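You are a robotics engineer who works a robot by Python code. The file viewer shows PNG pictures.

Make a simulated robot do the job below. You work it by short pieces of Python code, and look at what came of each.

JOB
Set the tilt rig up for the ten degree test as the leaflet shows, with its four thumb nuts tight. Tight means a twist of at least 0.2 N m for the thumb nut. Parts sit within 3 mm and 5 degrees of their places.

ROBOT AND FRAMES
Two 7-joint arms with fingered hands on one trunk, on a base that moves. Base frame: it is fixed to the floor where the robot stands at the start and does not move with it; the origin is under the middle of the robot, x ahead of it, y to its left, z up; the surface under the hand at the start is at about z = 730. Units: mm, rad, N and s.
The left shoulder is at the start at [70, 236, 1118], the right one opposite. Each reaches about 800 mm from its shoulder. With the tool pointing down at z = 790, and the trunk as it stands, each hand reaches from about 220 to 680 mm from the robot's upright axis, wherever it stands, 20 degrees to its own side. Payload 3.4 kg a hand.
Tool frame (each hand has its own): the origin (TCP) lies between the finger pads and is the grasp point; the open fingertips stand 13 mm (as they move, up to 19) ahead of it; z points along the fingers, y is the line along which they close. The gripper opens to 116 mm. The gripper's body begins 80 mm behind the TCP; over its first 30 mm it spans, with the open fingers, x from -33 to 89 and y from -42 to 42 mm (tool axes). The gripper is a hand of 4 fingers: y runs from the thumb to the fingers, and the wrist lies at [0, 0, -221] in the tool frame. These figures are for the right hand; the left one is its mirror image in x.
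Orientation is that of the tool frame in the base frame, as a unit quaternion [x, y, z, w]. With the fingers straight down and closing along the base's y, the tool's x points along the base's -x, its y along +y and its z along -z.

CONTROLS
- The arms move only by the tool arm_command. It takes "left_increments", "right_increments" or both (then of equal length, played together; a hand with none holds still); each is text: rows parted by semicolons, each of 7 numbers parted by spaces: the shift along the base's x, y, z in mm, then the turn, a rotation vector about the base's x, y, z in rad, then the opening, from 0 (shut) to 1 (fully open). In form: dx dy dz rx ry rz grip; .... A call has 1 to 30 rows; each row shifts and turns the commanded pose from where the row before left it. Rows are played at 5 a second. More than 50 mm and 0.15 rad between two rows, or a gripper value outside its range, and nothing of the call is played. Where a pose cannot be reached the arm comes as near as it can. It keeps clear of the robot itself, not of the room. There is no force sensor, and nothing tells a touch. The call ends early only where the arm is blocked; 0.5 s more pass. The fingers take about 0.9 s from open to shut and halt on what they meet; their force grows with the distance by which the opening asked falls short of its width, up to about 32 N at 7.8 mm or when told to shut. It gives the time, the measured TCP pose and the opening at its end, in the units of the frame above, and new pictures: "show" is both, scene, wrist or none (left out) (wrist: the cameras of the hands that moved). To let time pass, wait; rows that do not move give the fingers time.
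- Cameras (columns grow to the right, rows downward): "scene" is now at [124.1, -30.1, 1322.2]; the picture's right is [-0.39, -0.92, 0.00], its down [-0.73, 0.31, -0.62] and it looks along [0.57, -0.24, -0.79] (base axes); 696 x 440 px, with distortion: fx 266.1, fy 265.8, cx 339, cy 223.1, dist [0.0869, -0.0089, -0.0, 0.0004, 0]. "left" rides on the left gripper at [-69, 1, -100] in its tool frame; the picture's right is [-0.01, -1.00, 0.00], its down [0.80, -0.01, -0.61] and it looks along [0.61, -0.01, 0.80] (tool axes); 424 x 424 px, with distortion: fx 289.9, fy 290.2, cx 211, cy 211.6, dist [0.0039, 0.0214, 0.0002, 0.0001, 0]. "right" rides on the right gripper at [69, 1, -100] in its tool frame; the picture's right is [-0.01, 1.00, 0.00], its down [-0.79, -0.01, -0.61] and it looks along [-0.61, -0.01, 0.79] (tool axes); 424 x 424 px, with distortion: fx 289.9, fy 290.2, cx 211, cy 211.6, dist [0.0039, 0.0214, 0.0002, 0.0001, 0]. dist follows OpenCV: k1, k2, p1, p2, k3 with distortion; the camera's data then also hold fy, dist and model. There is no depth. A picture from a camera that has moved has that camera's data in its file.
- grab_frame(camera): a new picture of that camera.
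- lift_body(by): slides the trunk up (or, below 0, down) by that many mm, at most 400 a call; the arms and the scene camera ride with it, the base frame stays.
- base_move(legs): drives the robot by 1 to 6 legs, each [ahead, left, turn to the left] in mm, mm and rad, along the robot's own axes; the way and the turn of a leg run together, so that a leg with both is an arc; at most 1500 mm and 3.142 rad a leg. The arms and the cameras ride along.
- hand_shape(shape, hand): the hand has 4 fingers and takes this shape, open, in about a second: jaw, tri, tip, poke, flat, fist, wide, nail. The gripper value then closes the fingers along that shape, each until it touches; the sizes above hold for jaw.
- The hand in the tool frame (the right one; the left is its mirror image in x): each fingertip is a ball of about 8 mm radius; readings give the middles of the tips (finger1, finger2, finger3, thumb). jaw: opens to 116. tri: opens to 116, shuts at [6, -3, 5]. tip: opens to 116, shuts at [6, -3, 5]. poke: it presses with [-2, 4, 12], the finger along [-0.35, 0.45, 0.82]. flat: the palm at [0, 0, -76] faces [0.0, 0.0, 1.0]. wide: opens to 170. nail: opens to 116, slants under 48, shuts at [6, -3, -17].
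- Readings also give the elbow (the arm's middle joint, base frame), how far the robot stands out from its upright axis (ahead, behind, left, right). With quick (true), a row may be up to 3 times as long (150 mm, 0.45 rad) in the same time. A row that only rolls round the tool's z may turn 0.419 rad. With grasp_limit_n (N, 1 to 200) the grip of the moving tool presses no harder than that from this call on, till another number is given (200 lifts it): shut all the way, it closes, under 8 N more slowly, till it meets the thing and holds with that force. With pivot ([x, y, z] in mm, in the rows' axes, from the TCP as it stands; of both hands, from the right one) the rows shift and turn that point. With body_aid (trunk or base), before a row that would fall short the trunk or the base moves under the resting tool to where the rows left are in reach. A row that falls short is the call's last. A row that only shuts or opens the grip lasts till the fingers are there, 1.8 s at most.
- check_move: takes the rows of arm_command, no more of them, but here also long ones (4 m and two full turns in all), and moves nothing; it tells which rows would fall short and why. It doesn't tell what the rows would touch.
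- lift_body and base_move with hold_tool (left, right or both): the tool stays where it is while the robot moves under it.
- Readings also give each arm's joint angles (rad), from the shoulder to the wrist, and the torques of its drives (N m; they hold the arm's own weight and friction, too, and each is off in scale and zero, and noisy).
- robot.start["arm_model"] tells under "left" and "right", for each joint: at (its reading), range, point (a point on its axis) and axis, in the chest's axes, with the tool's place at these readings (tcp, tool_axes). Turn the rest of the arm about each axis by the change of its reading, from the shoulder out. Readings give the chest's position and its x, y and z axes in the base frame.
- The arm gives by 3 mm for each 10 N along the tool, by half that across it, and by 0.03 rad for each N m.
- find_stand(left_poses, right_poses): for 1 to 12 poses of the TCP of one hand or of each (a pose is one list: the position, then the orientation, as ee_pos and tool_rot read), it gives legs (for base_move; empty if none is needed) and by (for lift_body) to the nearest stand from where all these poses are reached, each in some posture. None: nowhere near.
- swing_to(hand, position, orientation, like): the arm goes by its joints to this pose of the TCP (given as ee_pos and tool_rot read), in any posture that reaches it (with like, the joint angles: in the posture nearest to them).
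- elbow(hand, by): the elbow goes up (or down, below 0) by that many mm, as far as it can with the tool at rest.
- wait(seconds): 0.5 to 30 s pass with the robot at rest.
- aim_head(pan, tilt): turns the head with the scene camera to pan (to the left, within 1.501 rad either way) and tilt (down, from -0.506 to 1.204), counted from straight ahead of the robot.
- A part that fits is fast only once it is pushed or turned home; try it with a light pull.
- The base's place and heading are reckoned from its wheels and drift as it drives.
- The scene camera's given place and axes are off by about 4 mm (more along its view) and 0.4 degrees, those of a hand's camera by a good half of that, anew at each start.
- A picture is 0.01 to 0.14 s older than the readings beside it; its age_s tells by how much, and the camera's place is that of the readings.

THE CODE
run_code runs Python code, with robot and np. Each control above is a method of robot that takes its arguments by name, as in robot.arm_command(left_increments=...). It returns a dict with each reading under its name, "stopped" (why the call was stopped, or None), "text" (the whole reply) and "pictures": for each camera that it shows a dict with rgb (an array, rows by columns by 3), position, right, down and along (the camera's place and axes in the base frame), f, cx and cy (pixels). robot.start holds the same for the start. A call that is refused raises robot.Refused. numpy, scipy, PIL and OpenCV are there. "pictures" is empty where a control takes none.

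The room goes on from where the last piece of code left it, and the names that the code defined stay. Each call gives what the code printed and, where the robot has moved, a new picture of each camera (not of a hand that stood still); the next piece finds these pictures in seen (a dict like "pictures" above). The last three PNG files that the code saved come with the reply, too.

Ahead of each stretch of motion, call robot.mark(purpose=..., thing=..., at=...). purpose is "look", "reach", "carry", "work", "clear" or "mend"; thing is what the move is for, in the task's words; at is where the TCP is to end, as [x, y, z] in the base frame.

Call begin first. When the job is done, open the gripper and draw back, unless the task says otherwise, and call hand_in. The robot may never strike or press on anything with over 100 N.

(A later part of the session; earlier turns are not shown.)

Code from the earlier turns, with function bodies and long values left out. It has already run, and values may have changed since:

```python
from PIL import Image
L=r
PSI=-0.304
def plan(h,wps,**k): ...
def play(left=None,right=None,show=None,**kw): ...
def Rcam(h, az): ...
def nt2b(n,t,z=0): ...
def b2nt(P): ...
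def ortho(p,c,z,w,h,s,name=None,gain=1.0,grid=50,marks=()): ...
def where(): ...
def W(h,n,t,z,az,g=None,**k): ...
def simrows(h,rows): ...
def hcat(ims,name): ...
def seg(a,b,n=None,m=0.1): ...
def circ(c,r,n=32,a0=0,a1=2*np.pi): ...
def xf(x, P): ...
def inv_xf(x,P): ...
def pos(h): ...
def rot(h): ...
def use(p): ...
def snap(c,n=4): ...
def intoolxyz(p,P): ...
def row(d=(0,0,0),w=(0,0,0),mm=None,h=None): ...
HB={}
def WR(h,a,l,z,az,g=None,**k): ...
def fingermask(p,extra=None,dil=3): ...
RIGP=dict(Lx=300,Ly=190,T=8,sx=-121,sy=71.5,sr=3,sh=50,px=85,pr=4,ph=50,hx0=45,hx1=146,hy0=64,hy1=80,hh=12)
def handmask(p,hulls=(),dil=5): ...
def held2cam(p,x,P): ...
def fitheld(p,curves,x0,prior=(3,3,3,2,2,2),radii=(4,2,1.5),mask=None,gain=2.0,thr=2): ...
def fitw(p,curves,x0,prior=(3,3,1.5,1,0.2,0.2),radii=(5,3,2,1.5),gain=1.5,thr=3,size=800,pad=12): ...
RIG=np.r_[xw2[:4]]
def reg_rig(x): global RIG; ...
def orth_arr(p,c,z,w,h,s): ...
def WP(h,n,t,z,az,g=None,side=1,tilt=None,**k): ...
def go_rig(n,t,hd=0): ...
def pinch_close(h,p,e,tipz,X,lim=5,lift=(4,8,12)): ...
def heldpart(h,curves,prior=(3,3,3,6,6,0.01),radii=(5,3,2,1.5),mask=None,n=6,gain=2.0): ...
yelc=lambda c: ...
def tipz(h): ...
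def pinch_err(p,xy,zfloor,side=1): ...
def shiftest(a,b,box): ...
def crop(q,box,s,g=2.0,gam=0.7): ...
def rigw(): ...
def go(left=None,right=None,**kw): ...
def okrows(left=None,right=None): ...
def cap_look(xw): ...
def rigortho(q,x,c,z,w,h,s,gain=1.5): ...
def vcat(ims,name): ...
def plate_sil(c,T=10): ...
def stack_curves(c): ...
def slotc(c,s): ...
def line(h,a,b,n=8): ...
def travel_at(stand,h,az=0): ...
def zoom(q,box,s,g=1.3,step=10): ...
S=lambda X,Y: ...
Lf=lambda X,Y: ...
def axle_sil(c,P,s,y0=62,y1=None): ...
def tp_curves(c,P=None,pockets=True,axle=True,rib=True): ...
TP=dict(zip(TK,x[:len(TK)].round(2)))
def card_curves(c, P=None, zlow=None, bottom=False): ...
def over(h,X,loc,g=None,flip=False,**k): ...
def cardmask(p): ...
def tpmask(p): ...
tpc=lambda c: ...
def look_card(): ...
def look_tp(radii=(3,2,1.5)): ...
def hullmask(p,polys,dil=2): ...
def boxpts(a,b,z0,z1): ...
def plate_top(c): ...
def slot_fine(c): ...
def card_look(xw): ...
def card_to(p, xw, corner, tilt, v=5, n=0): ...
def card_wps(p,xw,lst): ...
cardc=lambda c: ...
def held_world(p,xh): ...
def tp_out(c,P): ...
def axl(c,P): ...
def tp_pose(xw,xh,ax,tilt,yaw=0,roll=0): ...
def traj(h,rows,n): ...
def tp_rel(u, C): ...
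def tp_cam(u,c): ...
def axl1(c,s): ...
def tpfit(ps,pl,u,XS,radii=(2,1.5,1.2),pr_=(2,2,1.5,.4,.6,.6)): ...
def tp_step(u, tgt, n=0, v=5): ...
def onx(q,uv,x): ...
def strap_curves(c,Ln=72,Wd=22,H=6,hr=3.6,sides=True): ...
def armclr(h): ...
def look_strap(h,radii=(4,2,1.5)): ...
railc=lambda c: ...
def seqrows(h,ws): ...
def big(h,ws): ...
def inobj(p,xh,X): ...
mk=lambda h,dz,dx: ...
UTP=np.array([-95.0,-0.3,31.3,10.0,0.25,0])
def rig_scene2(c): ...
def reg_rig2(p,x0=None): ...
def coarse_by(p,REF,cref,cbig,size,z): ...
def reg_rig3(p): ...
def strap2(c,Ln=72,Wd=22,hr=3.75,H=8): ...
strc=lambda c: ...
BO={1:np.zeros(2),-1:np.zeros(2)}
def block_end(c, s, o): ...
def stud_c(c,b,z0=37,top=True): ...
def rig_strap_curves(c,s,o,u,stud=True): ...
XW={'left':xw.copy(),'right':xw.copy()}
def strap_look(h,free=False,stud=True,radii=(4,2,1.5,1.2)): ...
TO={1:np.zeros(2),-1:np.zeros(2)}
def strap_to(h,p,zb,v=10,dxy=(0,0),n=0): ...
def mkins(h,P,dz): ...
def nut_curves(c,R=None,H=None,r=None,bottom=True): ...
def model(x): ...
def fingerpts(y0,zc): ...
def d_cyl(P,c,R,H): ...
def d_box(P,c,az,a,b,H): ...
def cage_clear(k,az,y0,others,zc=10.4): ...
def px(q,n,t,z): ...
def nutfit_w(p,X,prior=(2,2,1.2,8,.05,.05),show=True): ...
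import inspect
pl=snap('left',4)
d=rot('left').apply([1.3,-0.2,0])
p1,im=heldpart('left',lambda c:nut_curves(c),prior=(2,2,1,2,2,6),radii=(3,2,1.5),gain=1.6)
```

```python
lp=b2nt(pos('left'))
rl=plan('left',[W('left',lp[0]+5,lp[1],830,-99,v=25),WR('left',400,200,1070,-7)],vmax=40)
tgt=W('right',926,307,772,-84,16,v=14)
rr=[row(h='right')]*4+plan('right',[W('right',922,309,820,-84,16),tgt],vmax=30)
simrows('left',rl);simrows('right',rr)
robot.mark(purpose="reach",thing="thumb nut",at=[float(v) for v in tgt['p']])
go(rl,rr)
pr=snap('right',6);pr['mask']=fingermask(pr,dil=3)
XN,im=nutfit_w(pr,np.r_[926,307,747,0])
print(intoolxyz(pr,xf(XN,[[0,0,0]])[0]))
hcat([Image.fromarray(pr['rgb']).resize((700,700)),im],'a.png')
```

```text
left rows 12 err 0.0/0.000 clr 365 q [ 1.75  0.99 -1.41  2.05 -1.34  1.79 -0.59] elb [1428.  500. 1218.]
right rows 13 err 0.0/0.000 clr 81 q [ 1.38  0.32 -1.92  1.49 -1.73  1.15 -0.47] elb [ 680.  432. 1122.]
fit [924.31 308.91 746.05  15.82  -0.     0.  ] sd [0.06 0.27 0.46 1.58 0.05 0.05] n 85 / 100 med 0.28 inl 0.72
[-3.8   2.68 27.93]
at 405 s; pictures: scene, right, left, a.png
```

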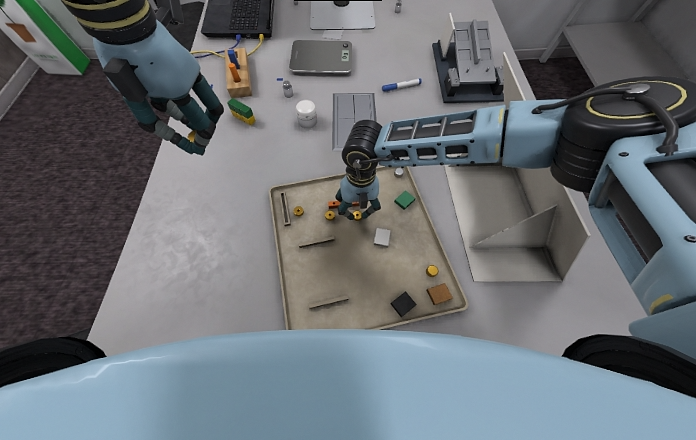

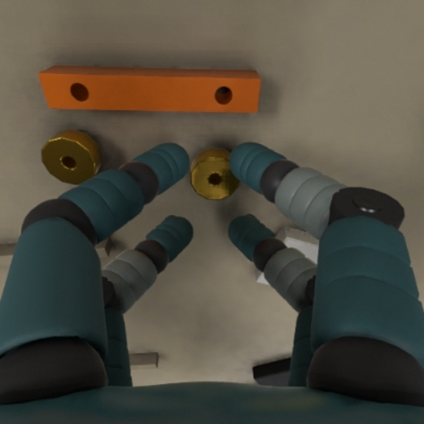

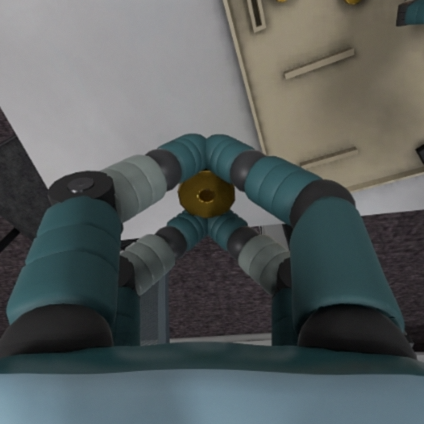

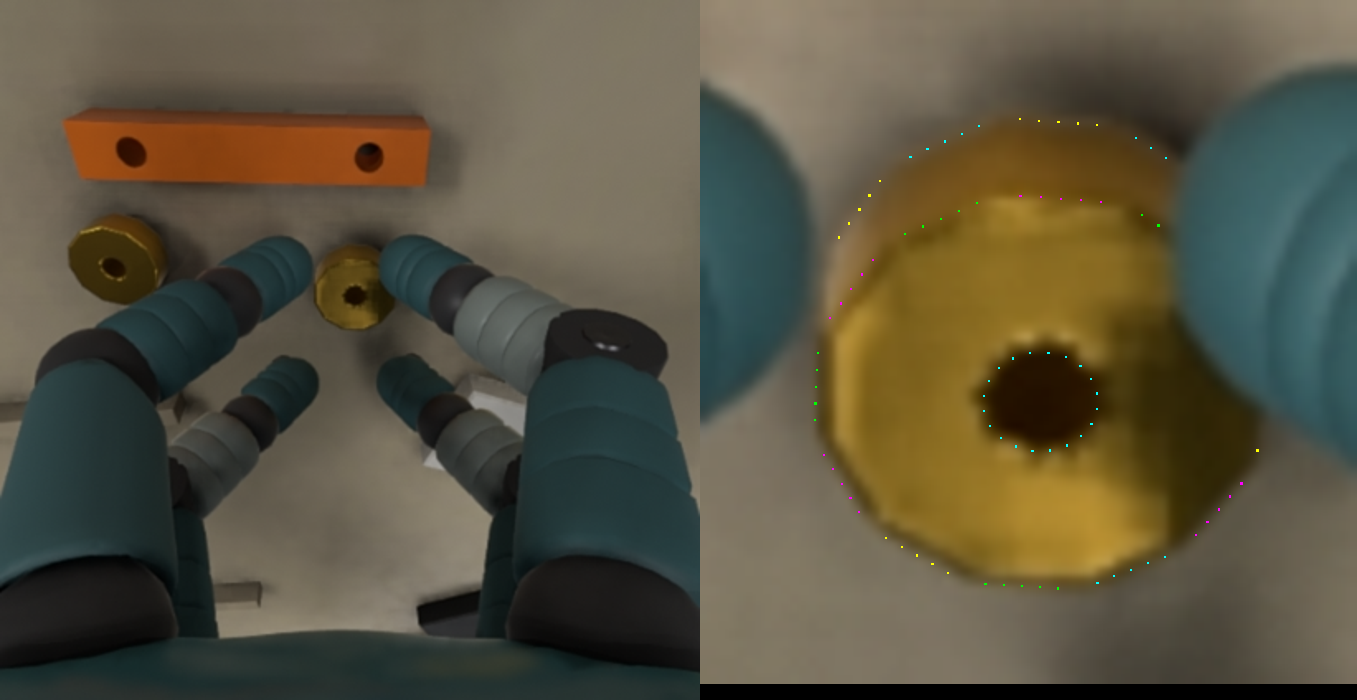

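```python
X=xf(XN,[[0,0,0]])[0]
use(pr);R=Rcam('right',np.radians(-84)+PSI)
pt=X-R.apply([-1,0,0.9])
rr=plan('right',[dict(p=pt+[0,0,14],R=R,v=8),dict(p=pt,R=R,v=7)])
go(None,rr)
print(L['right_ee_pos'],pt)
pr=snap('right',6);pr['mask']=fingermask(pr,dil=3)
XN,im=nutfit_w(pr,XN)
print(intoolxyz(pr,xf(XN,[[0,0,0]])[0]))
hcat([Image.fromarray(pr['rgb']).resize((700,700)),im],'a.png')
```

```text
[808.6, -14.8, 747.9] [808.63 -14.64 746.95]
fit [923.84 311.07 743.17  16.58  -0.     0.01] sd [0.05 0.21 0.3  1.47 0.05 0.05] n 98 / 100 med 0.37 inl 0.63
[-2.8  -0.02  3.55]
at 407 s; pictures: scene, right, a.png
```

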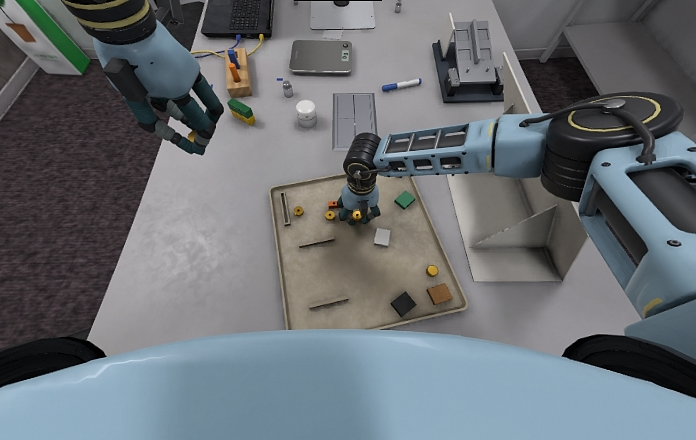

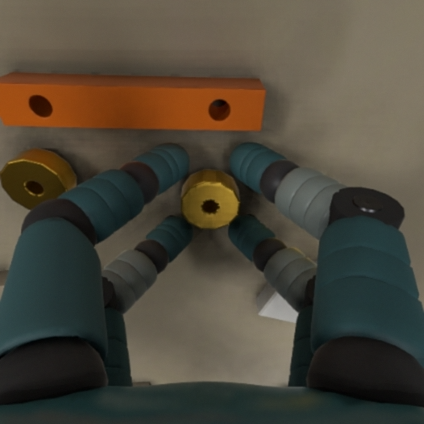

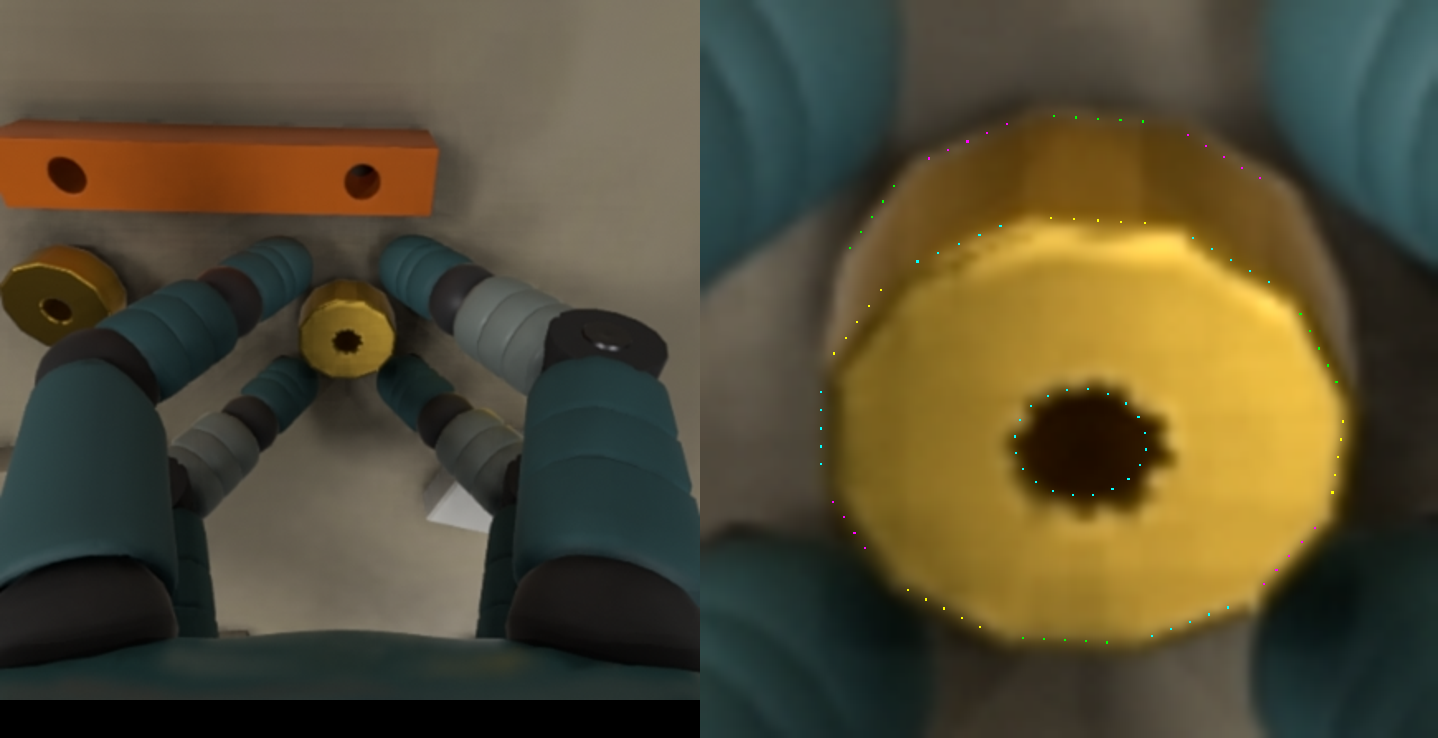

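```python
d=rot('right').apply([-1.0,0,0]);d[2]=-1.8
play(right=[row(d,mm=13,h='right'),row(mm=0,h='right')],grasp_limit_n=12)
print(L['right_finger_gap'],L['right_fingertips'],L['right_ee_pos'])
HB['right']=np.array([-1,0,1.5,0,0,0.]);
def nutheld(h,show=True,prior=(2,2,1,2,2,8)):
    import io,contextlib
    p=snap(h,6);m=fingermask(p,dil=2);best=None
    for ph in (0,10,20):
        x0=HB[h].copy();x0[5]=ph
        f=io.StringIO()
        with contextlib.redirect_stdout(f): x,im=fitheld(p,lambda c:nut_curves(c,bottom=False),x0,prior=prior,radii=(3,2,1.5),mask=m,gain=1.6)
        s=float(f.getvalue().split('med')[1].split()[0])
        if best is None or s<best[0]:best=(s,x,im,f.getvalue())
    print(best[3],end='');HB[h]=best[1];return p,best[2]
p1,im=nutheld('right')
robot.mark(purpose="carry",thing="thumb nut",at=[float(v) for v in pos('right')+[0,0,18]])
play(right=[row((0,0,4),h='right'),row((0,0,7),h='right'),row((0,0,7),h='right')])
p2,im2=nutheld('right')
hcat([zoom(p1,(140,120,290,270),4,1.3),zoom(p2,(140,120,290,270),4,1.3),im2],'a.png')
```

```text
0.2 [[18.5, 7.2, 4.0], [-19.0, 5.3, 5.1], [-18.8, -4.7, 4.8], [18.9, -3.9, 3.9]] [809.5, -13.6, 746.6]
fit [-3.19  0.1   3.22 -0.87  1.53 22.05] sd [0.36 0.07 0.49 1.03 0.62 2.04] n 66 / 80 med 0.4 inl 0.56
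fit [-2.87  0.15  2.96 -1.52  1.27 -0.3 ] sd [0.61 0.12 0.83 1.74 1.67 4.53] n 16 / 80 med 0.4 inl 0.56
at 409 s; pictures: scene, right, a.png
```

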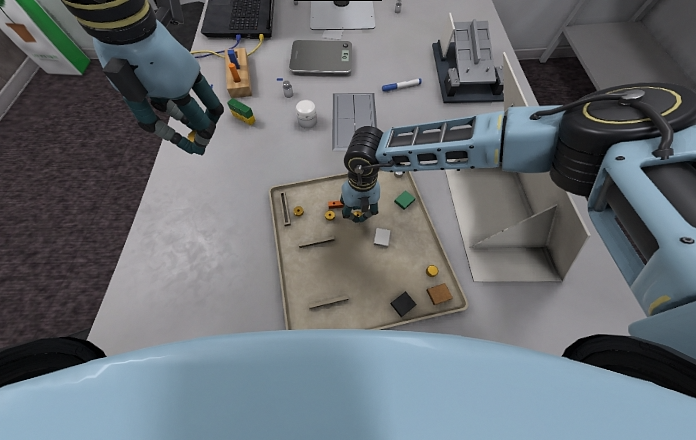

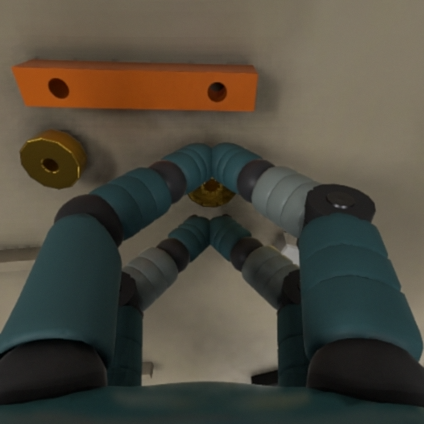

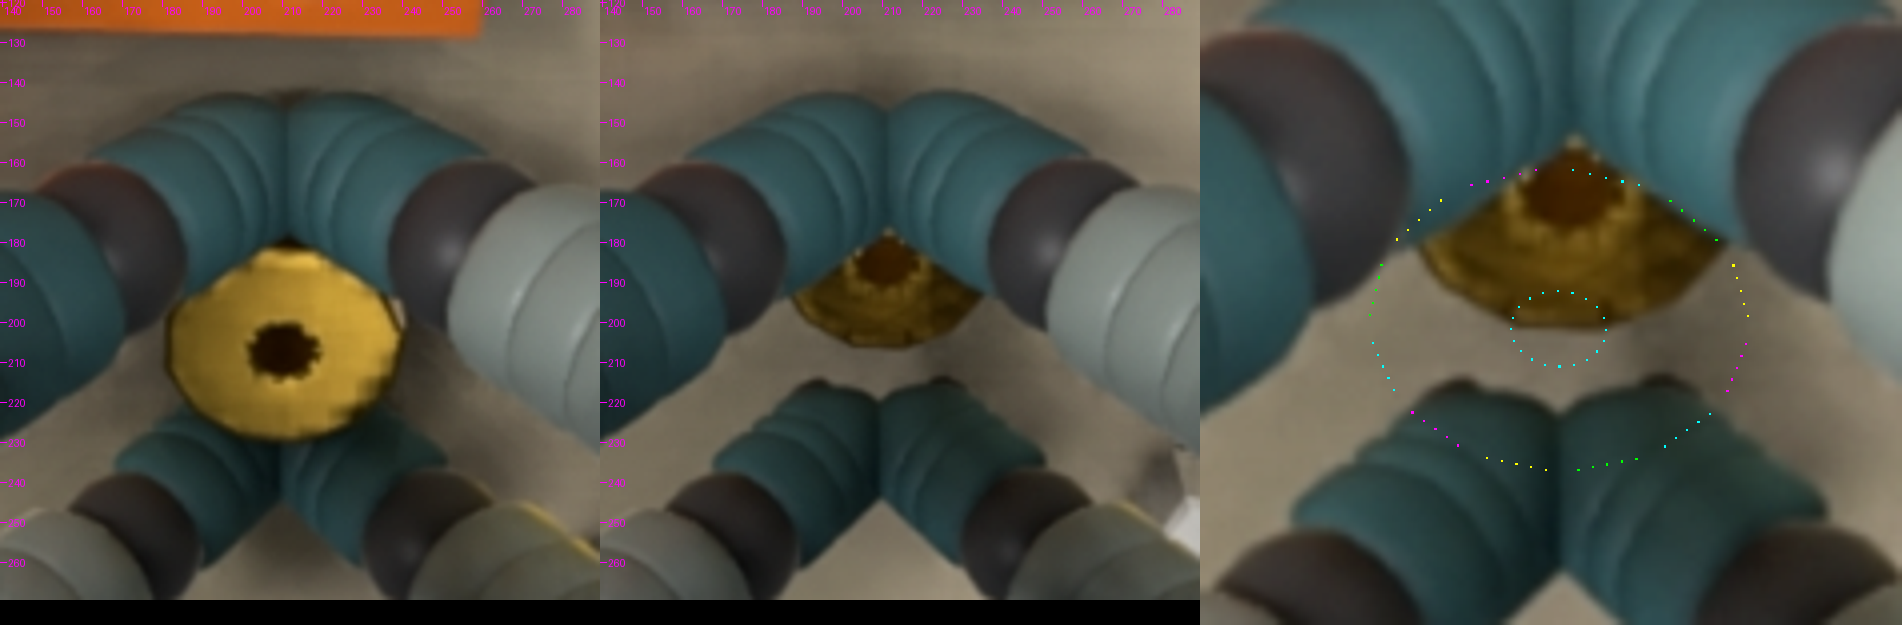

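```python
p1,im=nutheld('left')
pr=snap('right',6);pr['mask']=fingermask(pr,dil=3)
XN2,im2=fitw(pr,lambda c:nut_curves(c,bottom=False),XN,prior=(2,2,0.01,4,.05,.05),radii=(3,2,1.5),thr=1.5,gain=1.5)
ps=snap('scene',6)
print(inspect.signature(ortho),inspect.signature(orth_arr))
o=orth_arr(ps,(930,330),744,220,220,3.0)
print(type(o),getattr(o,'shape',None))
hcat([im,im2],'a.png')
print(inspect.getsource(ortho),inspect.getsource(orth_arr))
```

```text
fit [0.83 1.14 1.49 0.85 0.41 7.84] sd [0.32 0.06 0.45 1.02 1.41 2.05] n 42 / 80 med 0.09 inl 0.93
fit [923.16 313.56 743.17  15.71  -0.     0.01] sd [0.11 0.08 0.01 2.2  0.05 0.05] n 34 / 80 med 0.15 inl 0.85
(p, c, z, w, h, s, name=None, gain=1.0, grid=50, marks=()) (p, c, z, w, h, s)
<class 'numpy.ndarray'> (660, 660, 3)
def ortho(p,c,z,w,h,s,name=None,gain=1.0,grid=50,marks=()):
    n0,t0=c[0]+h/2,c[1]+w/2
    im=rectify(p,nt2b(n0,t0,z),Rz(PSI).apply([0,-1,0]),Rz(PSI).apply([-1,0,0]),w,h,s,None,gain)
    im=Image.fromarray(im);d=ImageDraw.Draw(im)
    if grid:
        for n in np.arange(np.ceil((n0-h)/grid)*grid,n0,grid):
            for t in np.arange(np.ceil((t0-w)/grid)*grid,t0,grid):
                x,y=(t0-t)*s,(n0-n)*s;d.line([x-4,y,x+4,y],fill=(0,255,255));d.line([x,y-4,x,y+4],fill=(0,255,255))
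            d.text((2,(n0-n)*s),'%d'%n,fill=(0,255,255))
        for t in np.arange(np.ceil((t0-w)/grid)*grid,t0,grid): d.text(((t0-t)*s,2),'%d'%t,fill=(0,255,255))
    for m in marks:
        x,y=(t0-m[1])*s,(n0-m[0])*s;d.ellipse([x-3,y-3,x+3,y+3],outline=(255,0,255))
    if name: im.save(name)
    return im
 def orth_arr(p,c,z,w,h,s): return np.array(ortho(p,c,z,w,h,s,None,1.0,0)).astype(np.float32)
at 409 s; pictures: a.png
```

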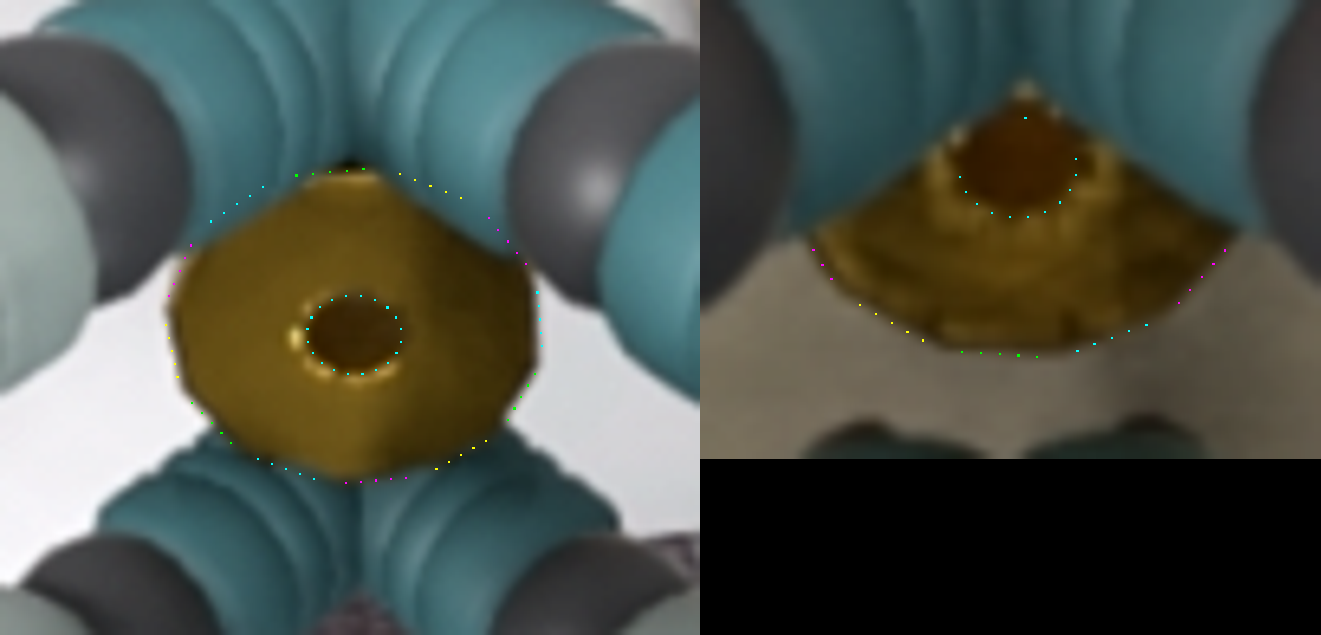

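```python
robot.mark(purpose="mend",thing="thumb nut",at=[float(v) for v in nt2b(923.3,311.5,746)])
play(left=[row(mm=0,h='left')]*2,grasp_limit_n=30)
print(L['left_finger_gap'],L['left_fingertips'])
use(pr)
rr=plan('right',[WP('right',923.3,311.5,760,-119.3,36,v=10),WP('right',923.3,311.5,741.3,-119.3,36,v=8)])
simrows('right',rr)
go(None,rr,grasp_limit_n=5)
print(L['right_ee_pos'],L['right_fingertips'])
p1,im=nutheld('left')
pr=snap('right',6);pr['mask']=fingermask(pr,dil=3)
XN,im2=nutfit_w(pr,np.r_[923.3,311.5,746.3,0])
print(intoolxyz(pr,xf(XN,[[0,0,0]])[0]))
hcat([Image.fromarray(pr['rgb']).resize((600,600)),im2,im],'a.png')
```

```text
0.0 [[-19.5, 3.7, 3.4], [19.1, 3.1, 2.9], [19.8, -1.9, 3.8], [-18.4, -1.7, 2.3]]
right rows 9 err 0.0/0.000 clr 68 q [ 1.32  0.31 -1.94  1.5  -1.8   1.12  0.2 ] elb [ 683.  436. 1106.]
[823.0, -0.8, 746.8] [[18.7, 26.1, 5.5], [-18.8, 26.5, 4.7], [-19.0, -26.1, 4.9], [19.6, -25.5, 5.7]]
fit [ 1.06  1.35  0.94  1.08  0.82 12.95] sd [0.32 0.06 0.45 1.02 1.33 1.92] n 43 / 80 med 0.08 inl 0.93
fit [924.37 309.21 745.44  15.98   0.    -0.  ] sd [0.08 0.11 0.23 1.17 0.05 0.05] n 95 / 95 med 0.17 inl 0.84
[17.92 -1.07 -0.44]
at 412 s; pictures: scene, right
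```

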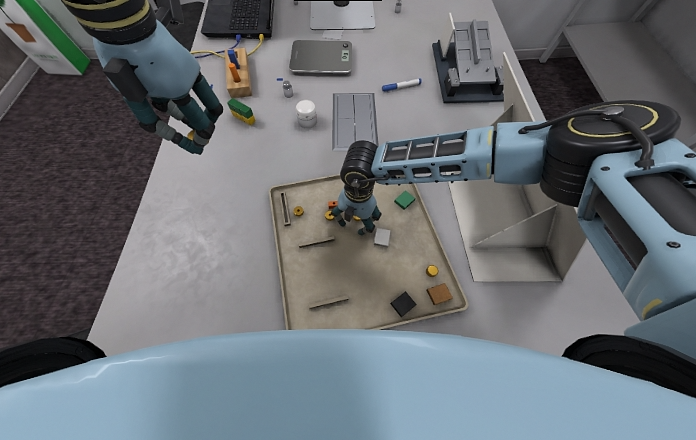

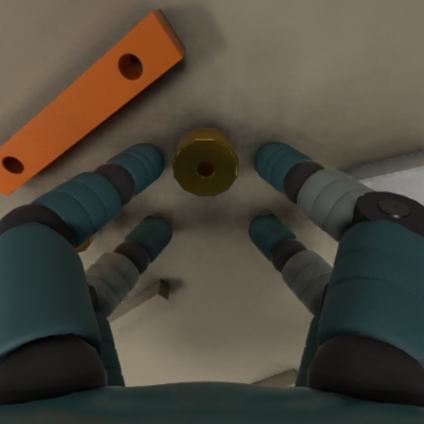

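```python
d=rot('right').apply([0,-0.8,0]);d[2]=0
play(right=[row(d,mm=31,h='right'),row(mm=0,h='right')],grasp_limit_n=5)
print(L['right_finger_gap'],L['right_fingertips'],L['right_ee_pos'])
HB['right']=np.array([17.9,0,-0.4,0,0,0.])
p1,im=nutheld('right')
robot.mark(purpose="carry",thing="thumb nut",at=[float(v) for v in pos('right')+[0,0,18]])
play(right=[row((0,0,4),h='right'),row((0,0,7),h='right'),row((0,0,7),h='right')])
p2,im2=nutheld('right')
hcat([zoom(p1,(140,100,290,250),4,1.5),zoom(p2,(140,100,290,250),4,1.5),im2],'b.png')
```

```text
19.2 [[18.5, 21.9, 4.4], [-19.3, 9.9, 5.7], [-19.0, -11.3, 5.1], [18.9, -21.6, 5.3]] [824.4, -0.6, 746.2]
fit [17.04  0.13  1.17  0.96  2.49 14.89] sd [0.25 0.06 0.46 0.73 0.66 1.3 ] n 80 / 80 med 0.22 inl 0.64
fit [16.78 -0.3   1.33  1.17  1.82 16.64] sd [0.29 0.07 0.54 0.75 0.76 1.4 ] n 63 / 80 med 0.14 inl 0.71
at 415 s; pictures: scene, right, b.png
```

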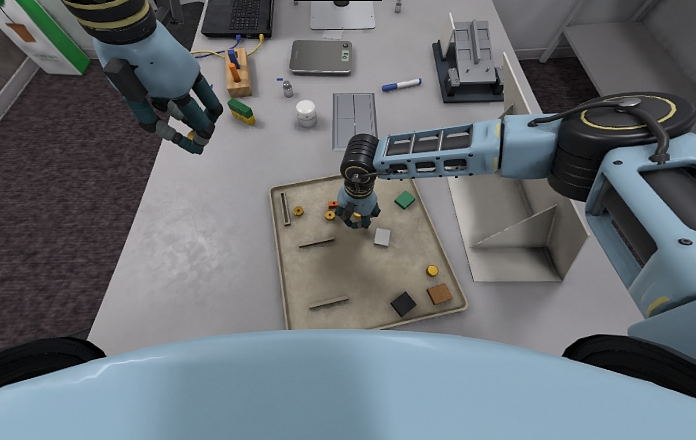

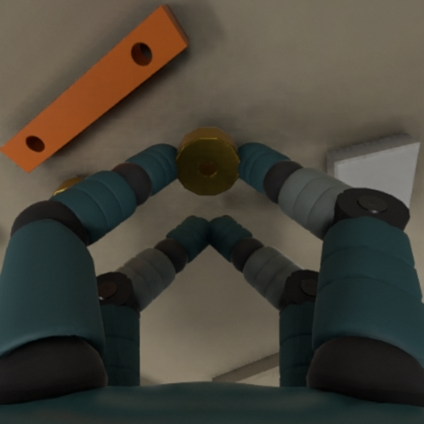

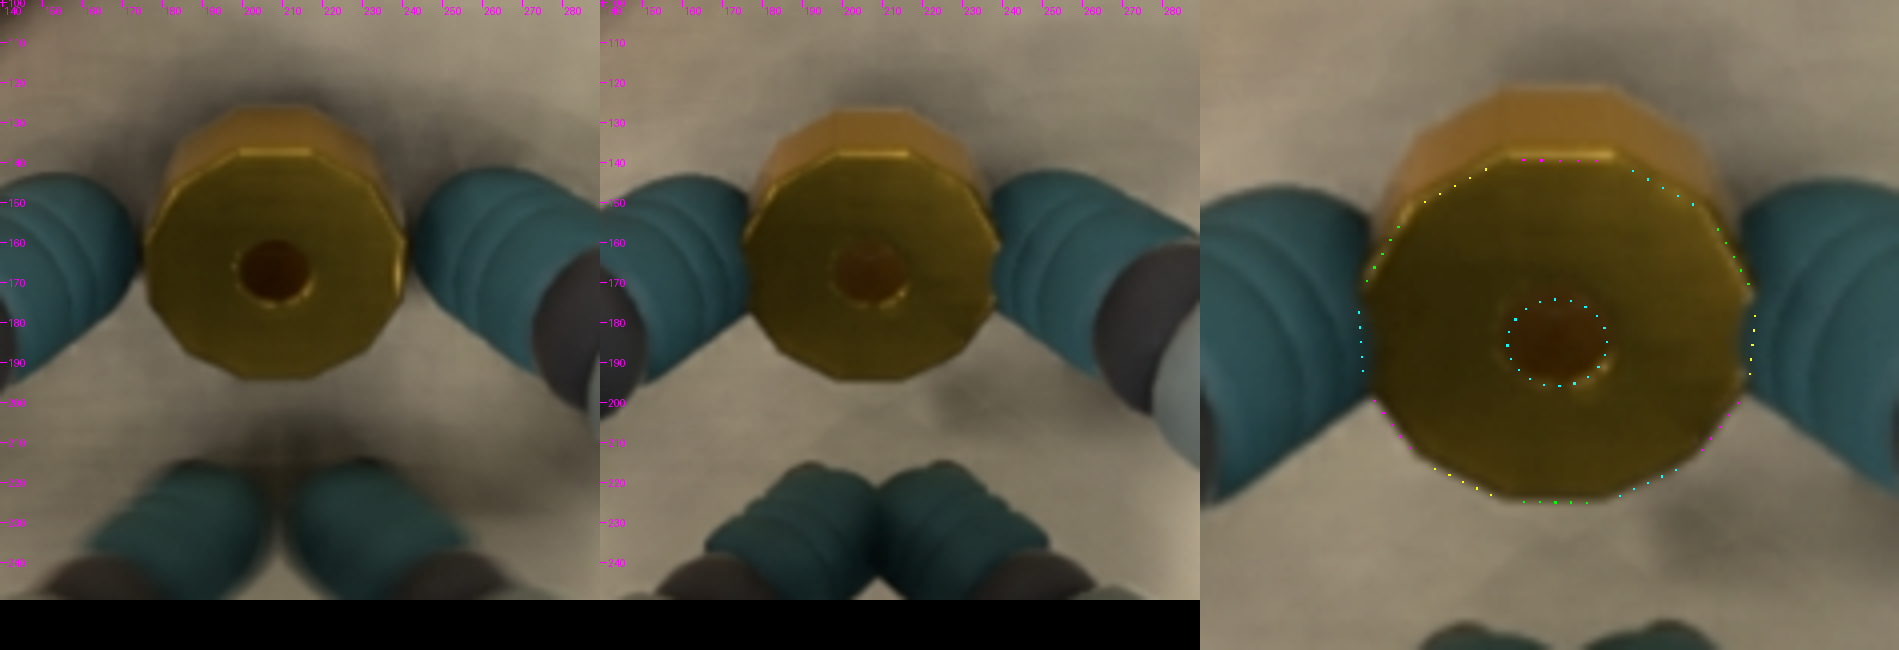

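```python
rp=b2nt(pos('right'))
tg=WR('right',400,-200,1070,35)
rr=plan('right',[W('right',rp[0],rp[1],830,-110,v=25),tg],vmax=36)
simrows('right',rr)
robot.mark(purpose="carry",thing="thumb nuts",at=[float(v) for v in tg['p']])
go(None,rr)
print(L['right_fingertips'])
p2,im2=nutheld('right');p1,im1=nutheld('left')
ps=snap('scene',6);TREF=orth_arr(ps,(930,360),744,480,480,1.0)
hcat([im1,im2],'a.png')
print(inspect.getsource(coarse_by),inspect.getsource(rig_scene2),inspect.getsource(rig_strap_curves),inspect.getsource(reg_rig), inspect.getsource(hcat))
```

```text
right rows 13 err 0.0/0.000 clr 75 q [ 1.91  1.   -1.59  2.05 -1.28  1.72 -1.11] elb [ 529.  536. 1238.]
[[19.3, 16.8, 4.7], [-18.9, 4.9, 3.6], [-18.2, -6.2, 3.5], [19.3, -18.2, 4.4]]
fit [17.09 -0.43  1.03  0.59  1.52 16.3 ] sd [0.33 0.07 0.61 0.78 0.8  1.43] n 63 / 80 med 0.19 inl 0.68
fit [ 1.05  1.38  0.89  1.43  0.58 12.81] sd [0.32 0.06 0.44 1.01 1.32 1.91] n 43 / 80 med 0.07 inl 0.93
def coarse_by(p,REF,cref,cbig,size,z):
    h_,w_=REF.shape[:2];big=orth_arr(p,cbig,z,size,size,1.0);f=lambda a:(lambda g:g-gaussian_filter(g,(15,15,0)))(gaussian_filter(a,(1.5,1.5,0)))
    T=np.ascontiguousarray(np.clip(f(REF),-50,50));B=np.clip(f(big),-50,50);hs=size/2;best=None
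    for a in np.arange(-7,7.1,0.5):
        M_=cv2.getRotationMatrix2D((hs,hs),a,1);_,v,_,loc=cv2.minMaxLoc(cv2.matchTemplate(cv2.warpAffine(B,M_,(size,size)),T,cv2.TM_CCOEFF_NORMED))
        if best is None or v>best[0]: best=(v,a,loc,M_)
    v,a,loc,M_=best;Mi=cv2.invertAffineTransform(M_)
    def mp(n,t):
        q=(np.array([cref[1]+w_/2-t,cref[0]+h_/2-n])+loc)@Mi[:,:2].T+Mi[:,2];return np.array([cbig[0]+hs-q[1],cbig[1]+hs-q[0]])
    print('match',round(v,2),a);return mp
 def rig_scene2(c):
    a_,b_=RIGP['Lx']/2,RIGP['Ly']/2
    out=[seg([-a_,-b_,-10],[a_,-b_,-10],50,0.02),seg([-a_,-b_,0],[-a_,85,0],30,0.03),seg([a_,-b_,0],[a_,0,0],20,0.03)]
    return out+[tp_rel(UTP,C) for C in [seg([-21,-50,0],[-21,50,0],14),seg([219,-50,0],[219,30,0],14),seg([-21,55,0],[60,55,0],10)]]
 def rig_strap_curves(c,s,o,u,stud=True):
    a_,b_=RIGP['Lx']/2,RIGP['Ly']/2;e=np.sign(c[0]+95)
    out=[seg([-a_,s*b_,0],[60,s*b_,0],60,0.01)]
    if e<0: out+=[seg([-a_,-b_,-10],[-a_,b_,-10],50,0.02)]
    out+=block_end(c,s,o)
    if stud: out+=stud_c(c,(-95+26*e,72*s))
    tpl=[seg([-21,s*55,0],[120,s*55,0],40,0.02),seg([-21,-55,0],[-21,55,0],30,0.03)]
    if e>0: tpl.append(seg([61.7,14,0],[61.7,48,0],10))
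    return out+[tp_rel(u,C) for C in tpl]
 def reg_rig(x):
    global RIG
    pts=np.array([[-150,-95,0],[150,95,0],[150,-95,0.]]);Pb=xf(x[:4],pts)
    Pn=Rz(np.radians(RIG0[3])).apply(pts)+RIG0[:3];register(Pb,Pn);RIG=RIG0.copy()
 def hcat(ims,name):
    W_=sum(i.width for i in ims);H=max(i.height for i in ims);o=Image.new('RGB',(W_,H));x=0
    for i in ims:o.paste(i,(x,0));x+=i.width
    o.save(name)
at 418 s; pictures: scene, right, a.png
```

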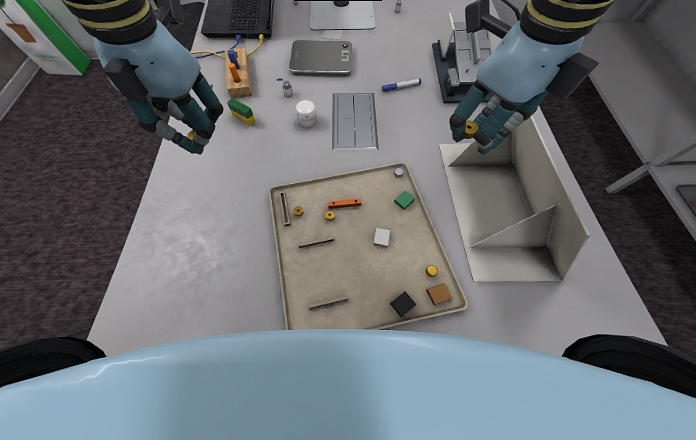

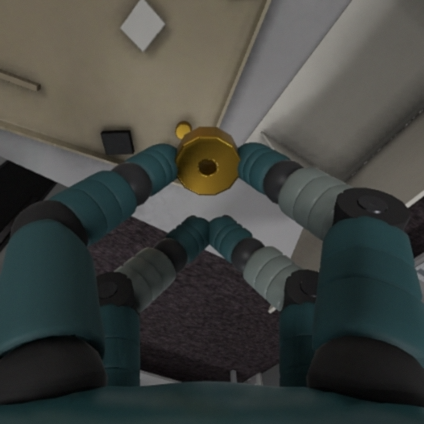

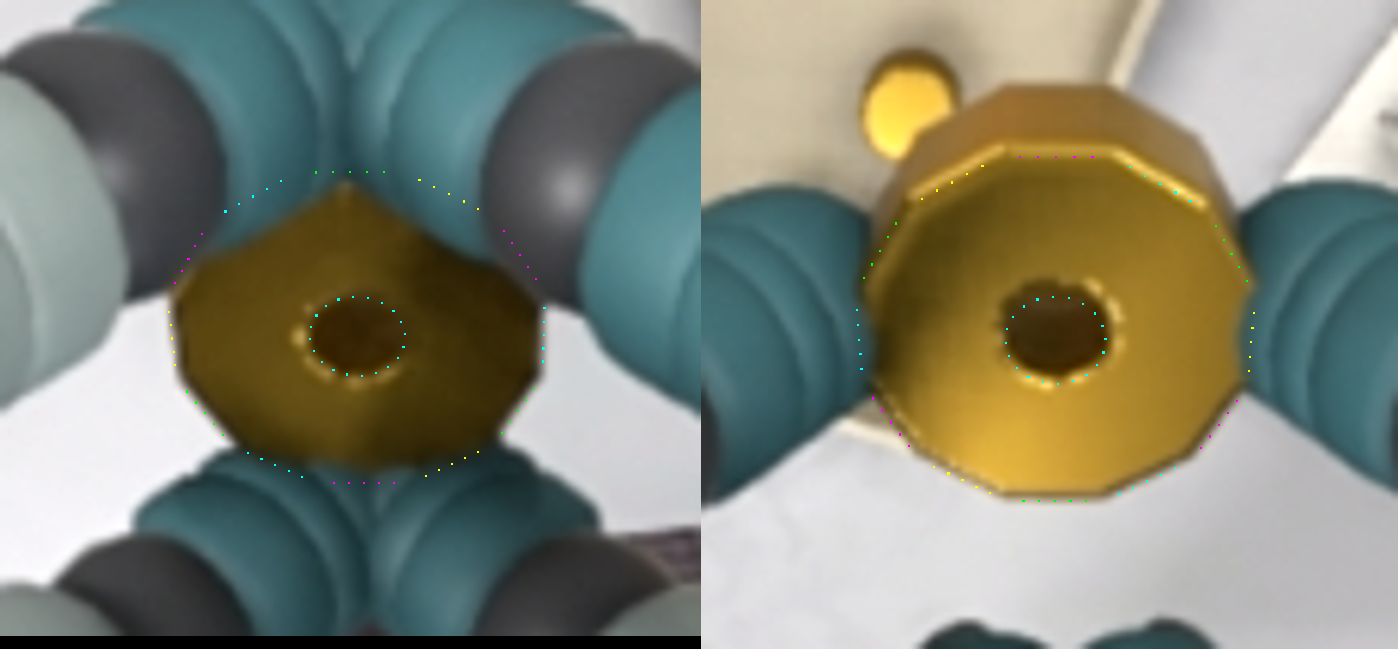

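```python
robot.mark(purpose="carry",thing="thumb nuts",at=[float(v) for v in nt2b(515,-170,1070)])
ps=go_rig(115,-200)
print(where())
p2,im2=nutheld('right');p1,im1=nutheld('left')
im=reg_rig3(ps)
hcat([im],'a.png')
```

```text
[ 133.81 -175.62   -0.28]
fit [16.87 -0.78  1.3  -0.44  2.76 17.5 ] sd [0.33 0.08 0.61 0.82 0.78 1.57] n 66 / 80 med 0.25 inl 0.65
fit [ 1.01  1.44  0.97  0.73  0.02 11.91] sd [0.35 0.06 0.48 1.03 1.36 2.13] n 48 / 80 med 0.15 inl 0.83
match 0.95 0.0
coarse [ 516.84 -243.92  741.3   -92.14]
fit [ 518.48 -242.12  741.42  -92.02   -0.      0.  ] sd [0.2  0.18 0.28 0.11 0.01 0.01] n 138 / 138 med 0.17 inl 0.96
reg PSI -0.4211 ORG [-143.55  102.53    0.  ] res [0. 0. 0.]
robot [ 125.3  -199.65   -0.4 ]
at 428 s; pictures: scene, right, left, a.png
```

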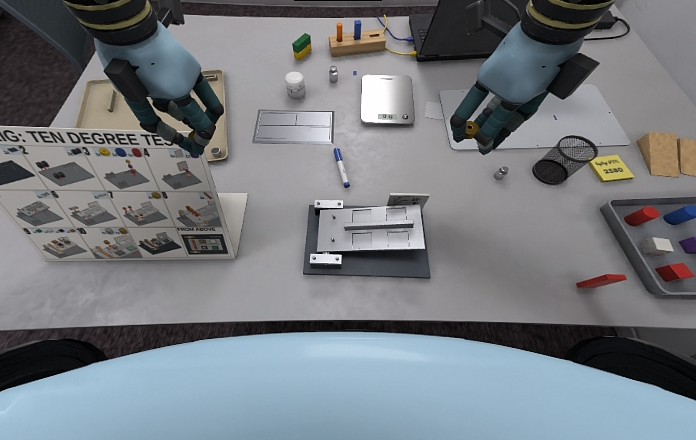

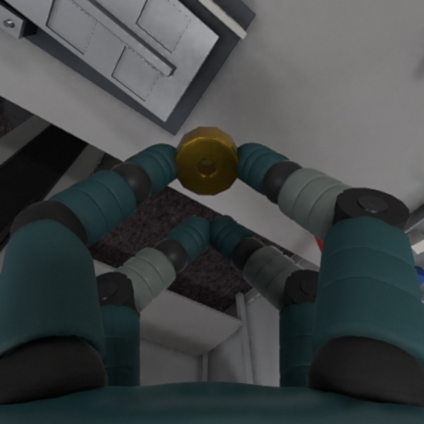

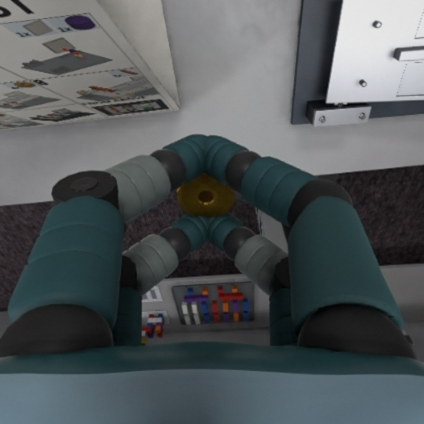

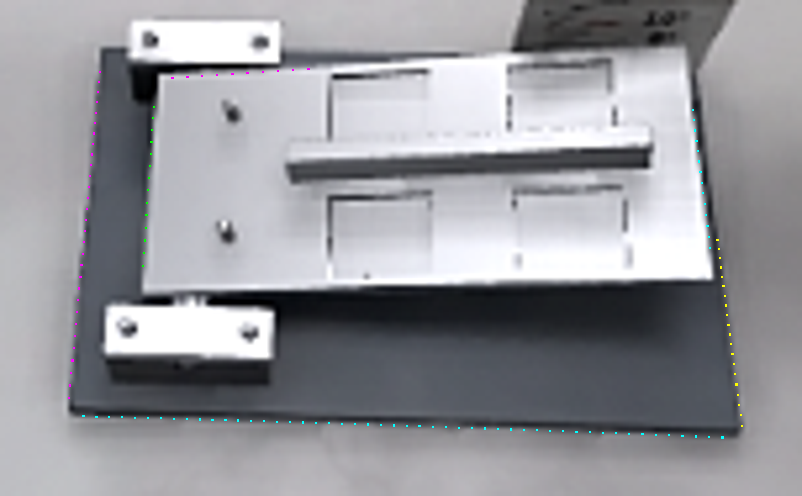

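```python
print(BO,TO,XW,TP,UTP,RIGP)
xw=np.r_[RIG,0,0]
for h,loc in (('left',(-121,72,62)),('right',(-69,-72,62))):
    P=xf(xw,[loc])[0];print(h,b2nt(P))
    rows=plan(h,[dict(p=P,R=Rcam(h,PSI))]);o=simrows(h,rows)
```

```text
{1: array([-0.66,  0.32]), -1: array([-0.78,  0.71])} {1: array([ 0.55, -0.1 ]), -1: array([-0.55, -0.71])} {'left': array([ 510.45, -268.01,  742.17,  -92.28,   -0.05,   -1.01]), 'right': array([ 509.43, -266.02,  741.34,  -92.13,    0.02,    0.57])} {'x0': np.float64(-20.49), 'x1': 219, 'hw': 55, 'r0': 45, 'r1': 198.5, 'rw': np.float64(4.3), 'rh': 21.5, 'p1': np.float64(84.37), 'p2': np.float64(165.12), 'py': np.float64(30.96), 'pl': np.float64(22.72), 'pw': np.float64(18.95), 'az': -11.7, 'ar': 5, 'al': 83, 'pin': 17.5, 'T': 7, 'ax': -0.6} [-95.    -0.3   31.3   10.     0.25   0.  ] {'Lx': 299.8, 'Ly': 189.6, 'T': 10, 'sx': -121, 'sy': 72, 'sr': 2.87, 'sh': 51, 'px': 85, 'pr': 3.9, 'ph': 51.5, 'hx0': 46, 'hx1': 148, 'hy0': 64, 'hy1': 80, 'hh': 10, 'ds': 0, 'hw': 4.5}
left [ 586.3  -148.69  803.3 ]
left rows 9 err 0.0/0.000 clr 58 q [ 1.31  0.39 -1.73  1.52 -1.8   1.31 -0.38] elb [ 453.  112. 1109.]
right [ 440.46 -195.29  803.3 ]
right rows 10 err 0.0/0.000 clr 198 q [ 1.42  0.25 -1.94  1.93 -1.86  1.25  0.17] elb [ 461. -481. 1130.]
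at 428 s; pictures: none, as the robot has not moved
```

```python
STUD={'fo':np.array([-121,72.]),'fi':np.array([-69,72.]),'no':np.array([-121,-72.]),'ni':np.array([-69,-72.])}
for k in STUD: STUD[k]=STUD[k]+BO[int(np.sign(STUD[k][1]))]
def rig_nut_curves(c,s,skip=(),base=True):
    o=BO[s];so=np.array([-95+o[0],72*s+o[1],44.]);out=[]
    for C in strc(c-so)[:5]: out.append(C+so)
    for k in STUD:
        if np.sign(STUD[k][1])==s and k not in skip: out+=stud_c(c,STUD[k],z0=44)
    a_,b_=RIGP['Lx']/2,RIGP['Ly']/2
    if base:
        out+=[seg([-a_,s*b_,0],[60,s*b_,0],40,0.01)]
        if c[0]<-a_: out+=[seg([-a_,-b_,-10],[-a_,b_,-10],40,0.02)]
    out+=[tp_rel(UTP,C) for C in [seg([-21,s*55,0],[120,s*55,0],30,0.02),seg([TP['x0'],-55,0],[TP['x0'],55,0],24,0.03)]]
    return out
xw=np.r_[RIG,0,0]
P=xf(xw,[[*STUD['fo'],51+15.8+70]])[0]
rl=plan('left',[dict(p=P,R=Rcam('left',np.radians(88)+PSI))],vmax=36);simrows('left',rl)
robot.mark(purpose="carry",thing="thumb nut",at=[float(v) for v in P-[0,0,70]])
go(rl)
pl,im1=nutheld('left')
def nutmask(p,h):
    uv=held2cam(p,HB[h],np.vstack([circ([0,0,0],13.5,24),circ([0,0,-10],13.5,24)]));return handmask(p,[uv],dil=4)
nutmask(pl,'left')
XW['left'],im=fitw(pl,lambda c:rig_nut_curves(c,1),xw,prior=(3,3,1.5,0.5,0.4,0.4))
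hcat([im],'a.png')
```

```text
left rows 14 err 0.0/0.000 clr 63 q [ 1.45  0.43 -1.68  1.63 -1.68  1.42  1.18] elb [ 457.  123. 1147.]
fit [ 1.17  1.4   1.18  1.62  0.57 11.48] sd [0.36 0.07 0.49 1.15 1.41 2.01] n 50 / 80 med 0.15 inl 0.72
fit [ 509.41 -264.79  740.99  -92.4     0.51    0.3 ] sd [0.24 0.17 1.07 0.08 0.16 0.19] n 128 / 260 med 0.14 inl 0.85
at 432 s; pictures: scene, left, a.png
```

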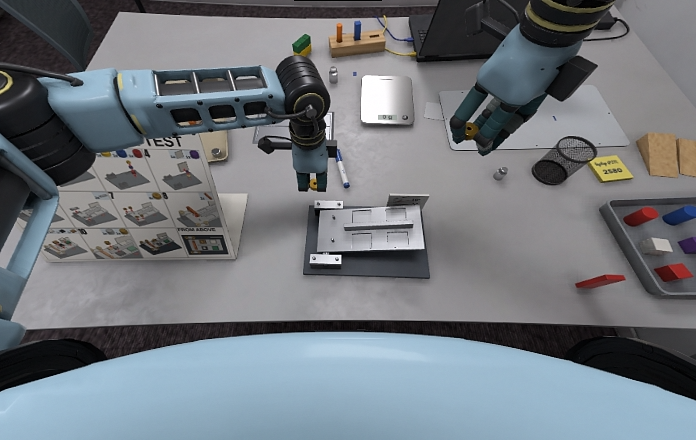

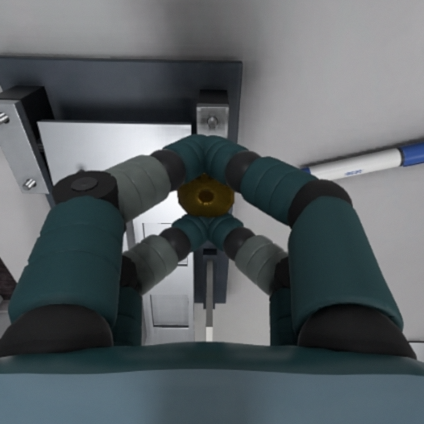

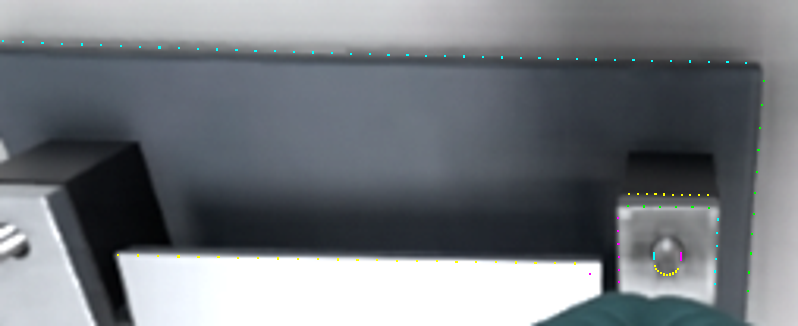

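```python
def both(c): return rig_nut_curves(c,1)+rig_nut_curves(c,-1,base=False)
x2,im=fitw(pl,both,XW['left'],prior=(3,3,2,0.5,0.4,0.4),size=1200)
pl_hi=pl
vcat([im,zoom(pl,(185,85,240,140),12,1.2)],'a.png')
print(inv_xf(x2,pl['tp']+pl['tR'].apply(HB['left'][:3]+[0,0,14.8])),STUD)
```

```text
fit [ 509.23 -264.74  741.36  -92.49    0.5     0.2 ] sd [0.19 0.08 0.3  0.06 0.13 0.1 ] n 241 / 440 med 0.17 inl 0.77
[-120.54   69.95  120.23] {'fo': array([-121.66,   72.32]), 'fi': array([-69.66,  72.32]), 'no': array([-121.78,  -71.29]), 'ni': array([-69.78, -71.29])}
at 432 s; pictures: a.png
```

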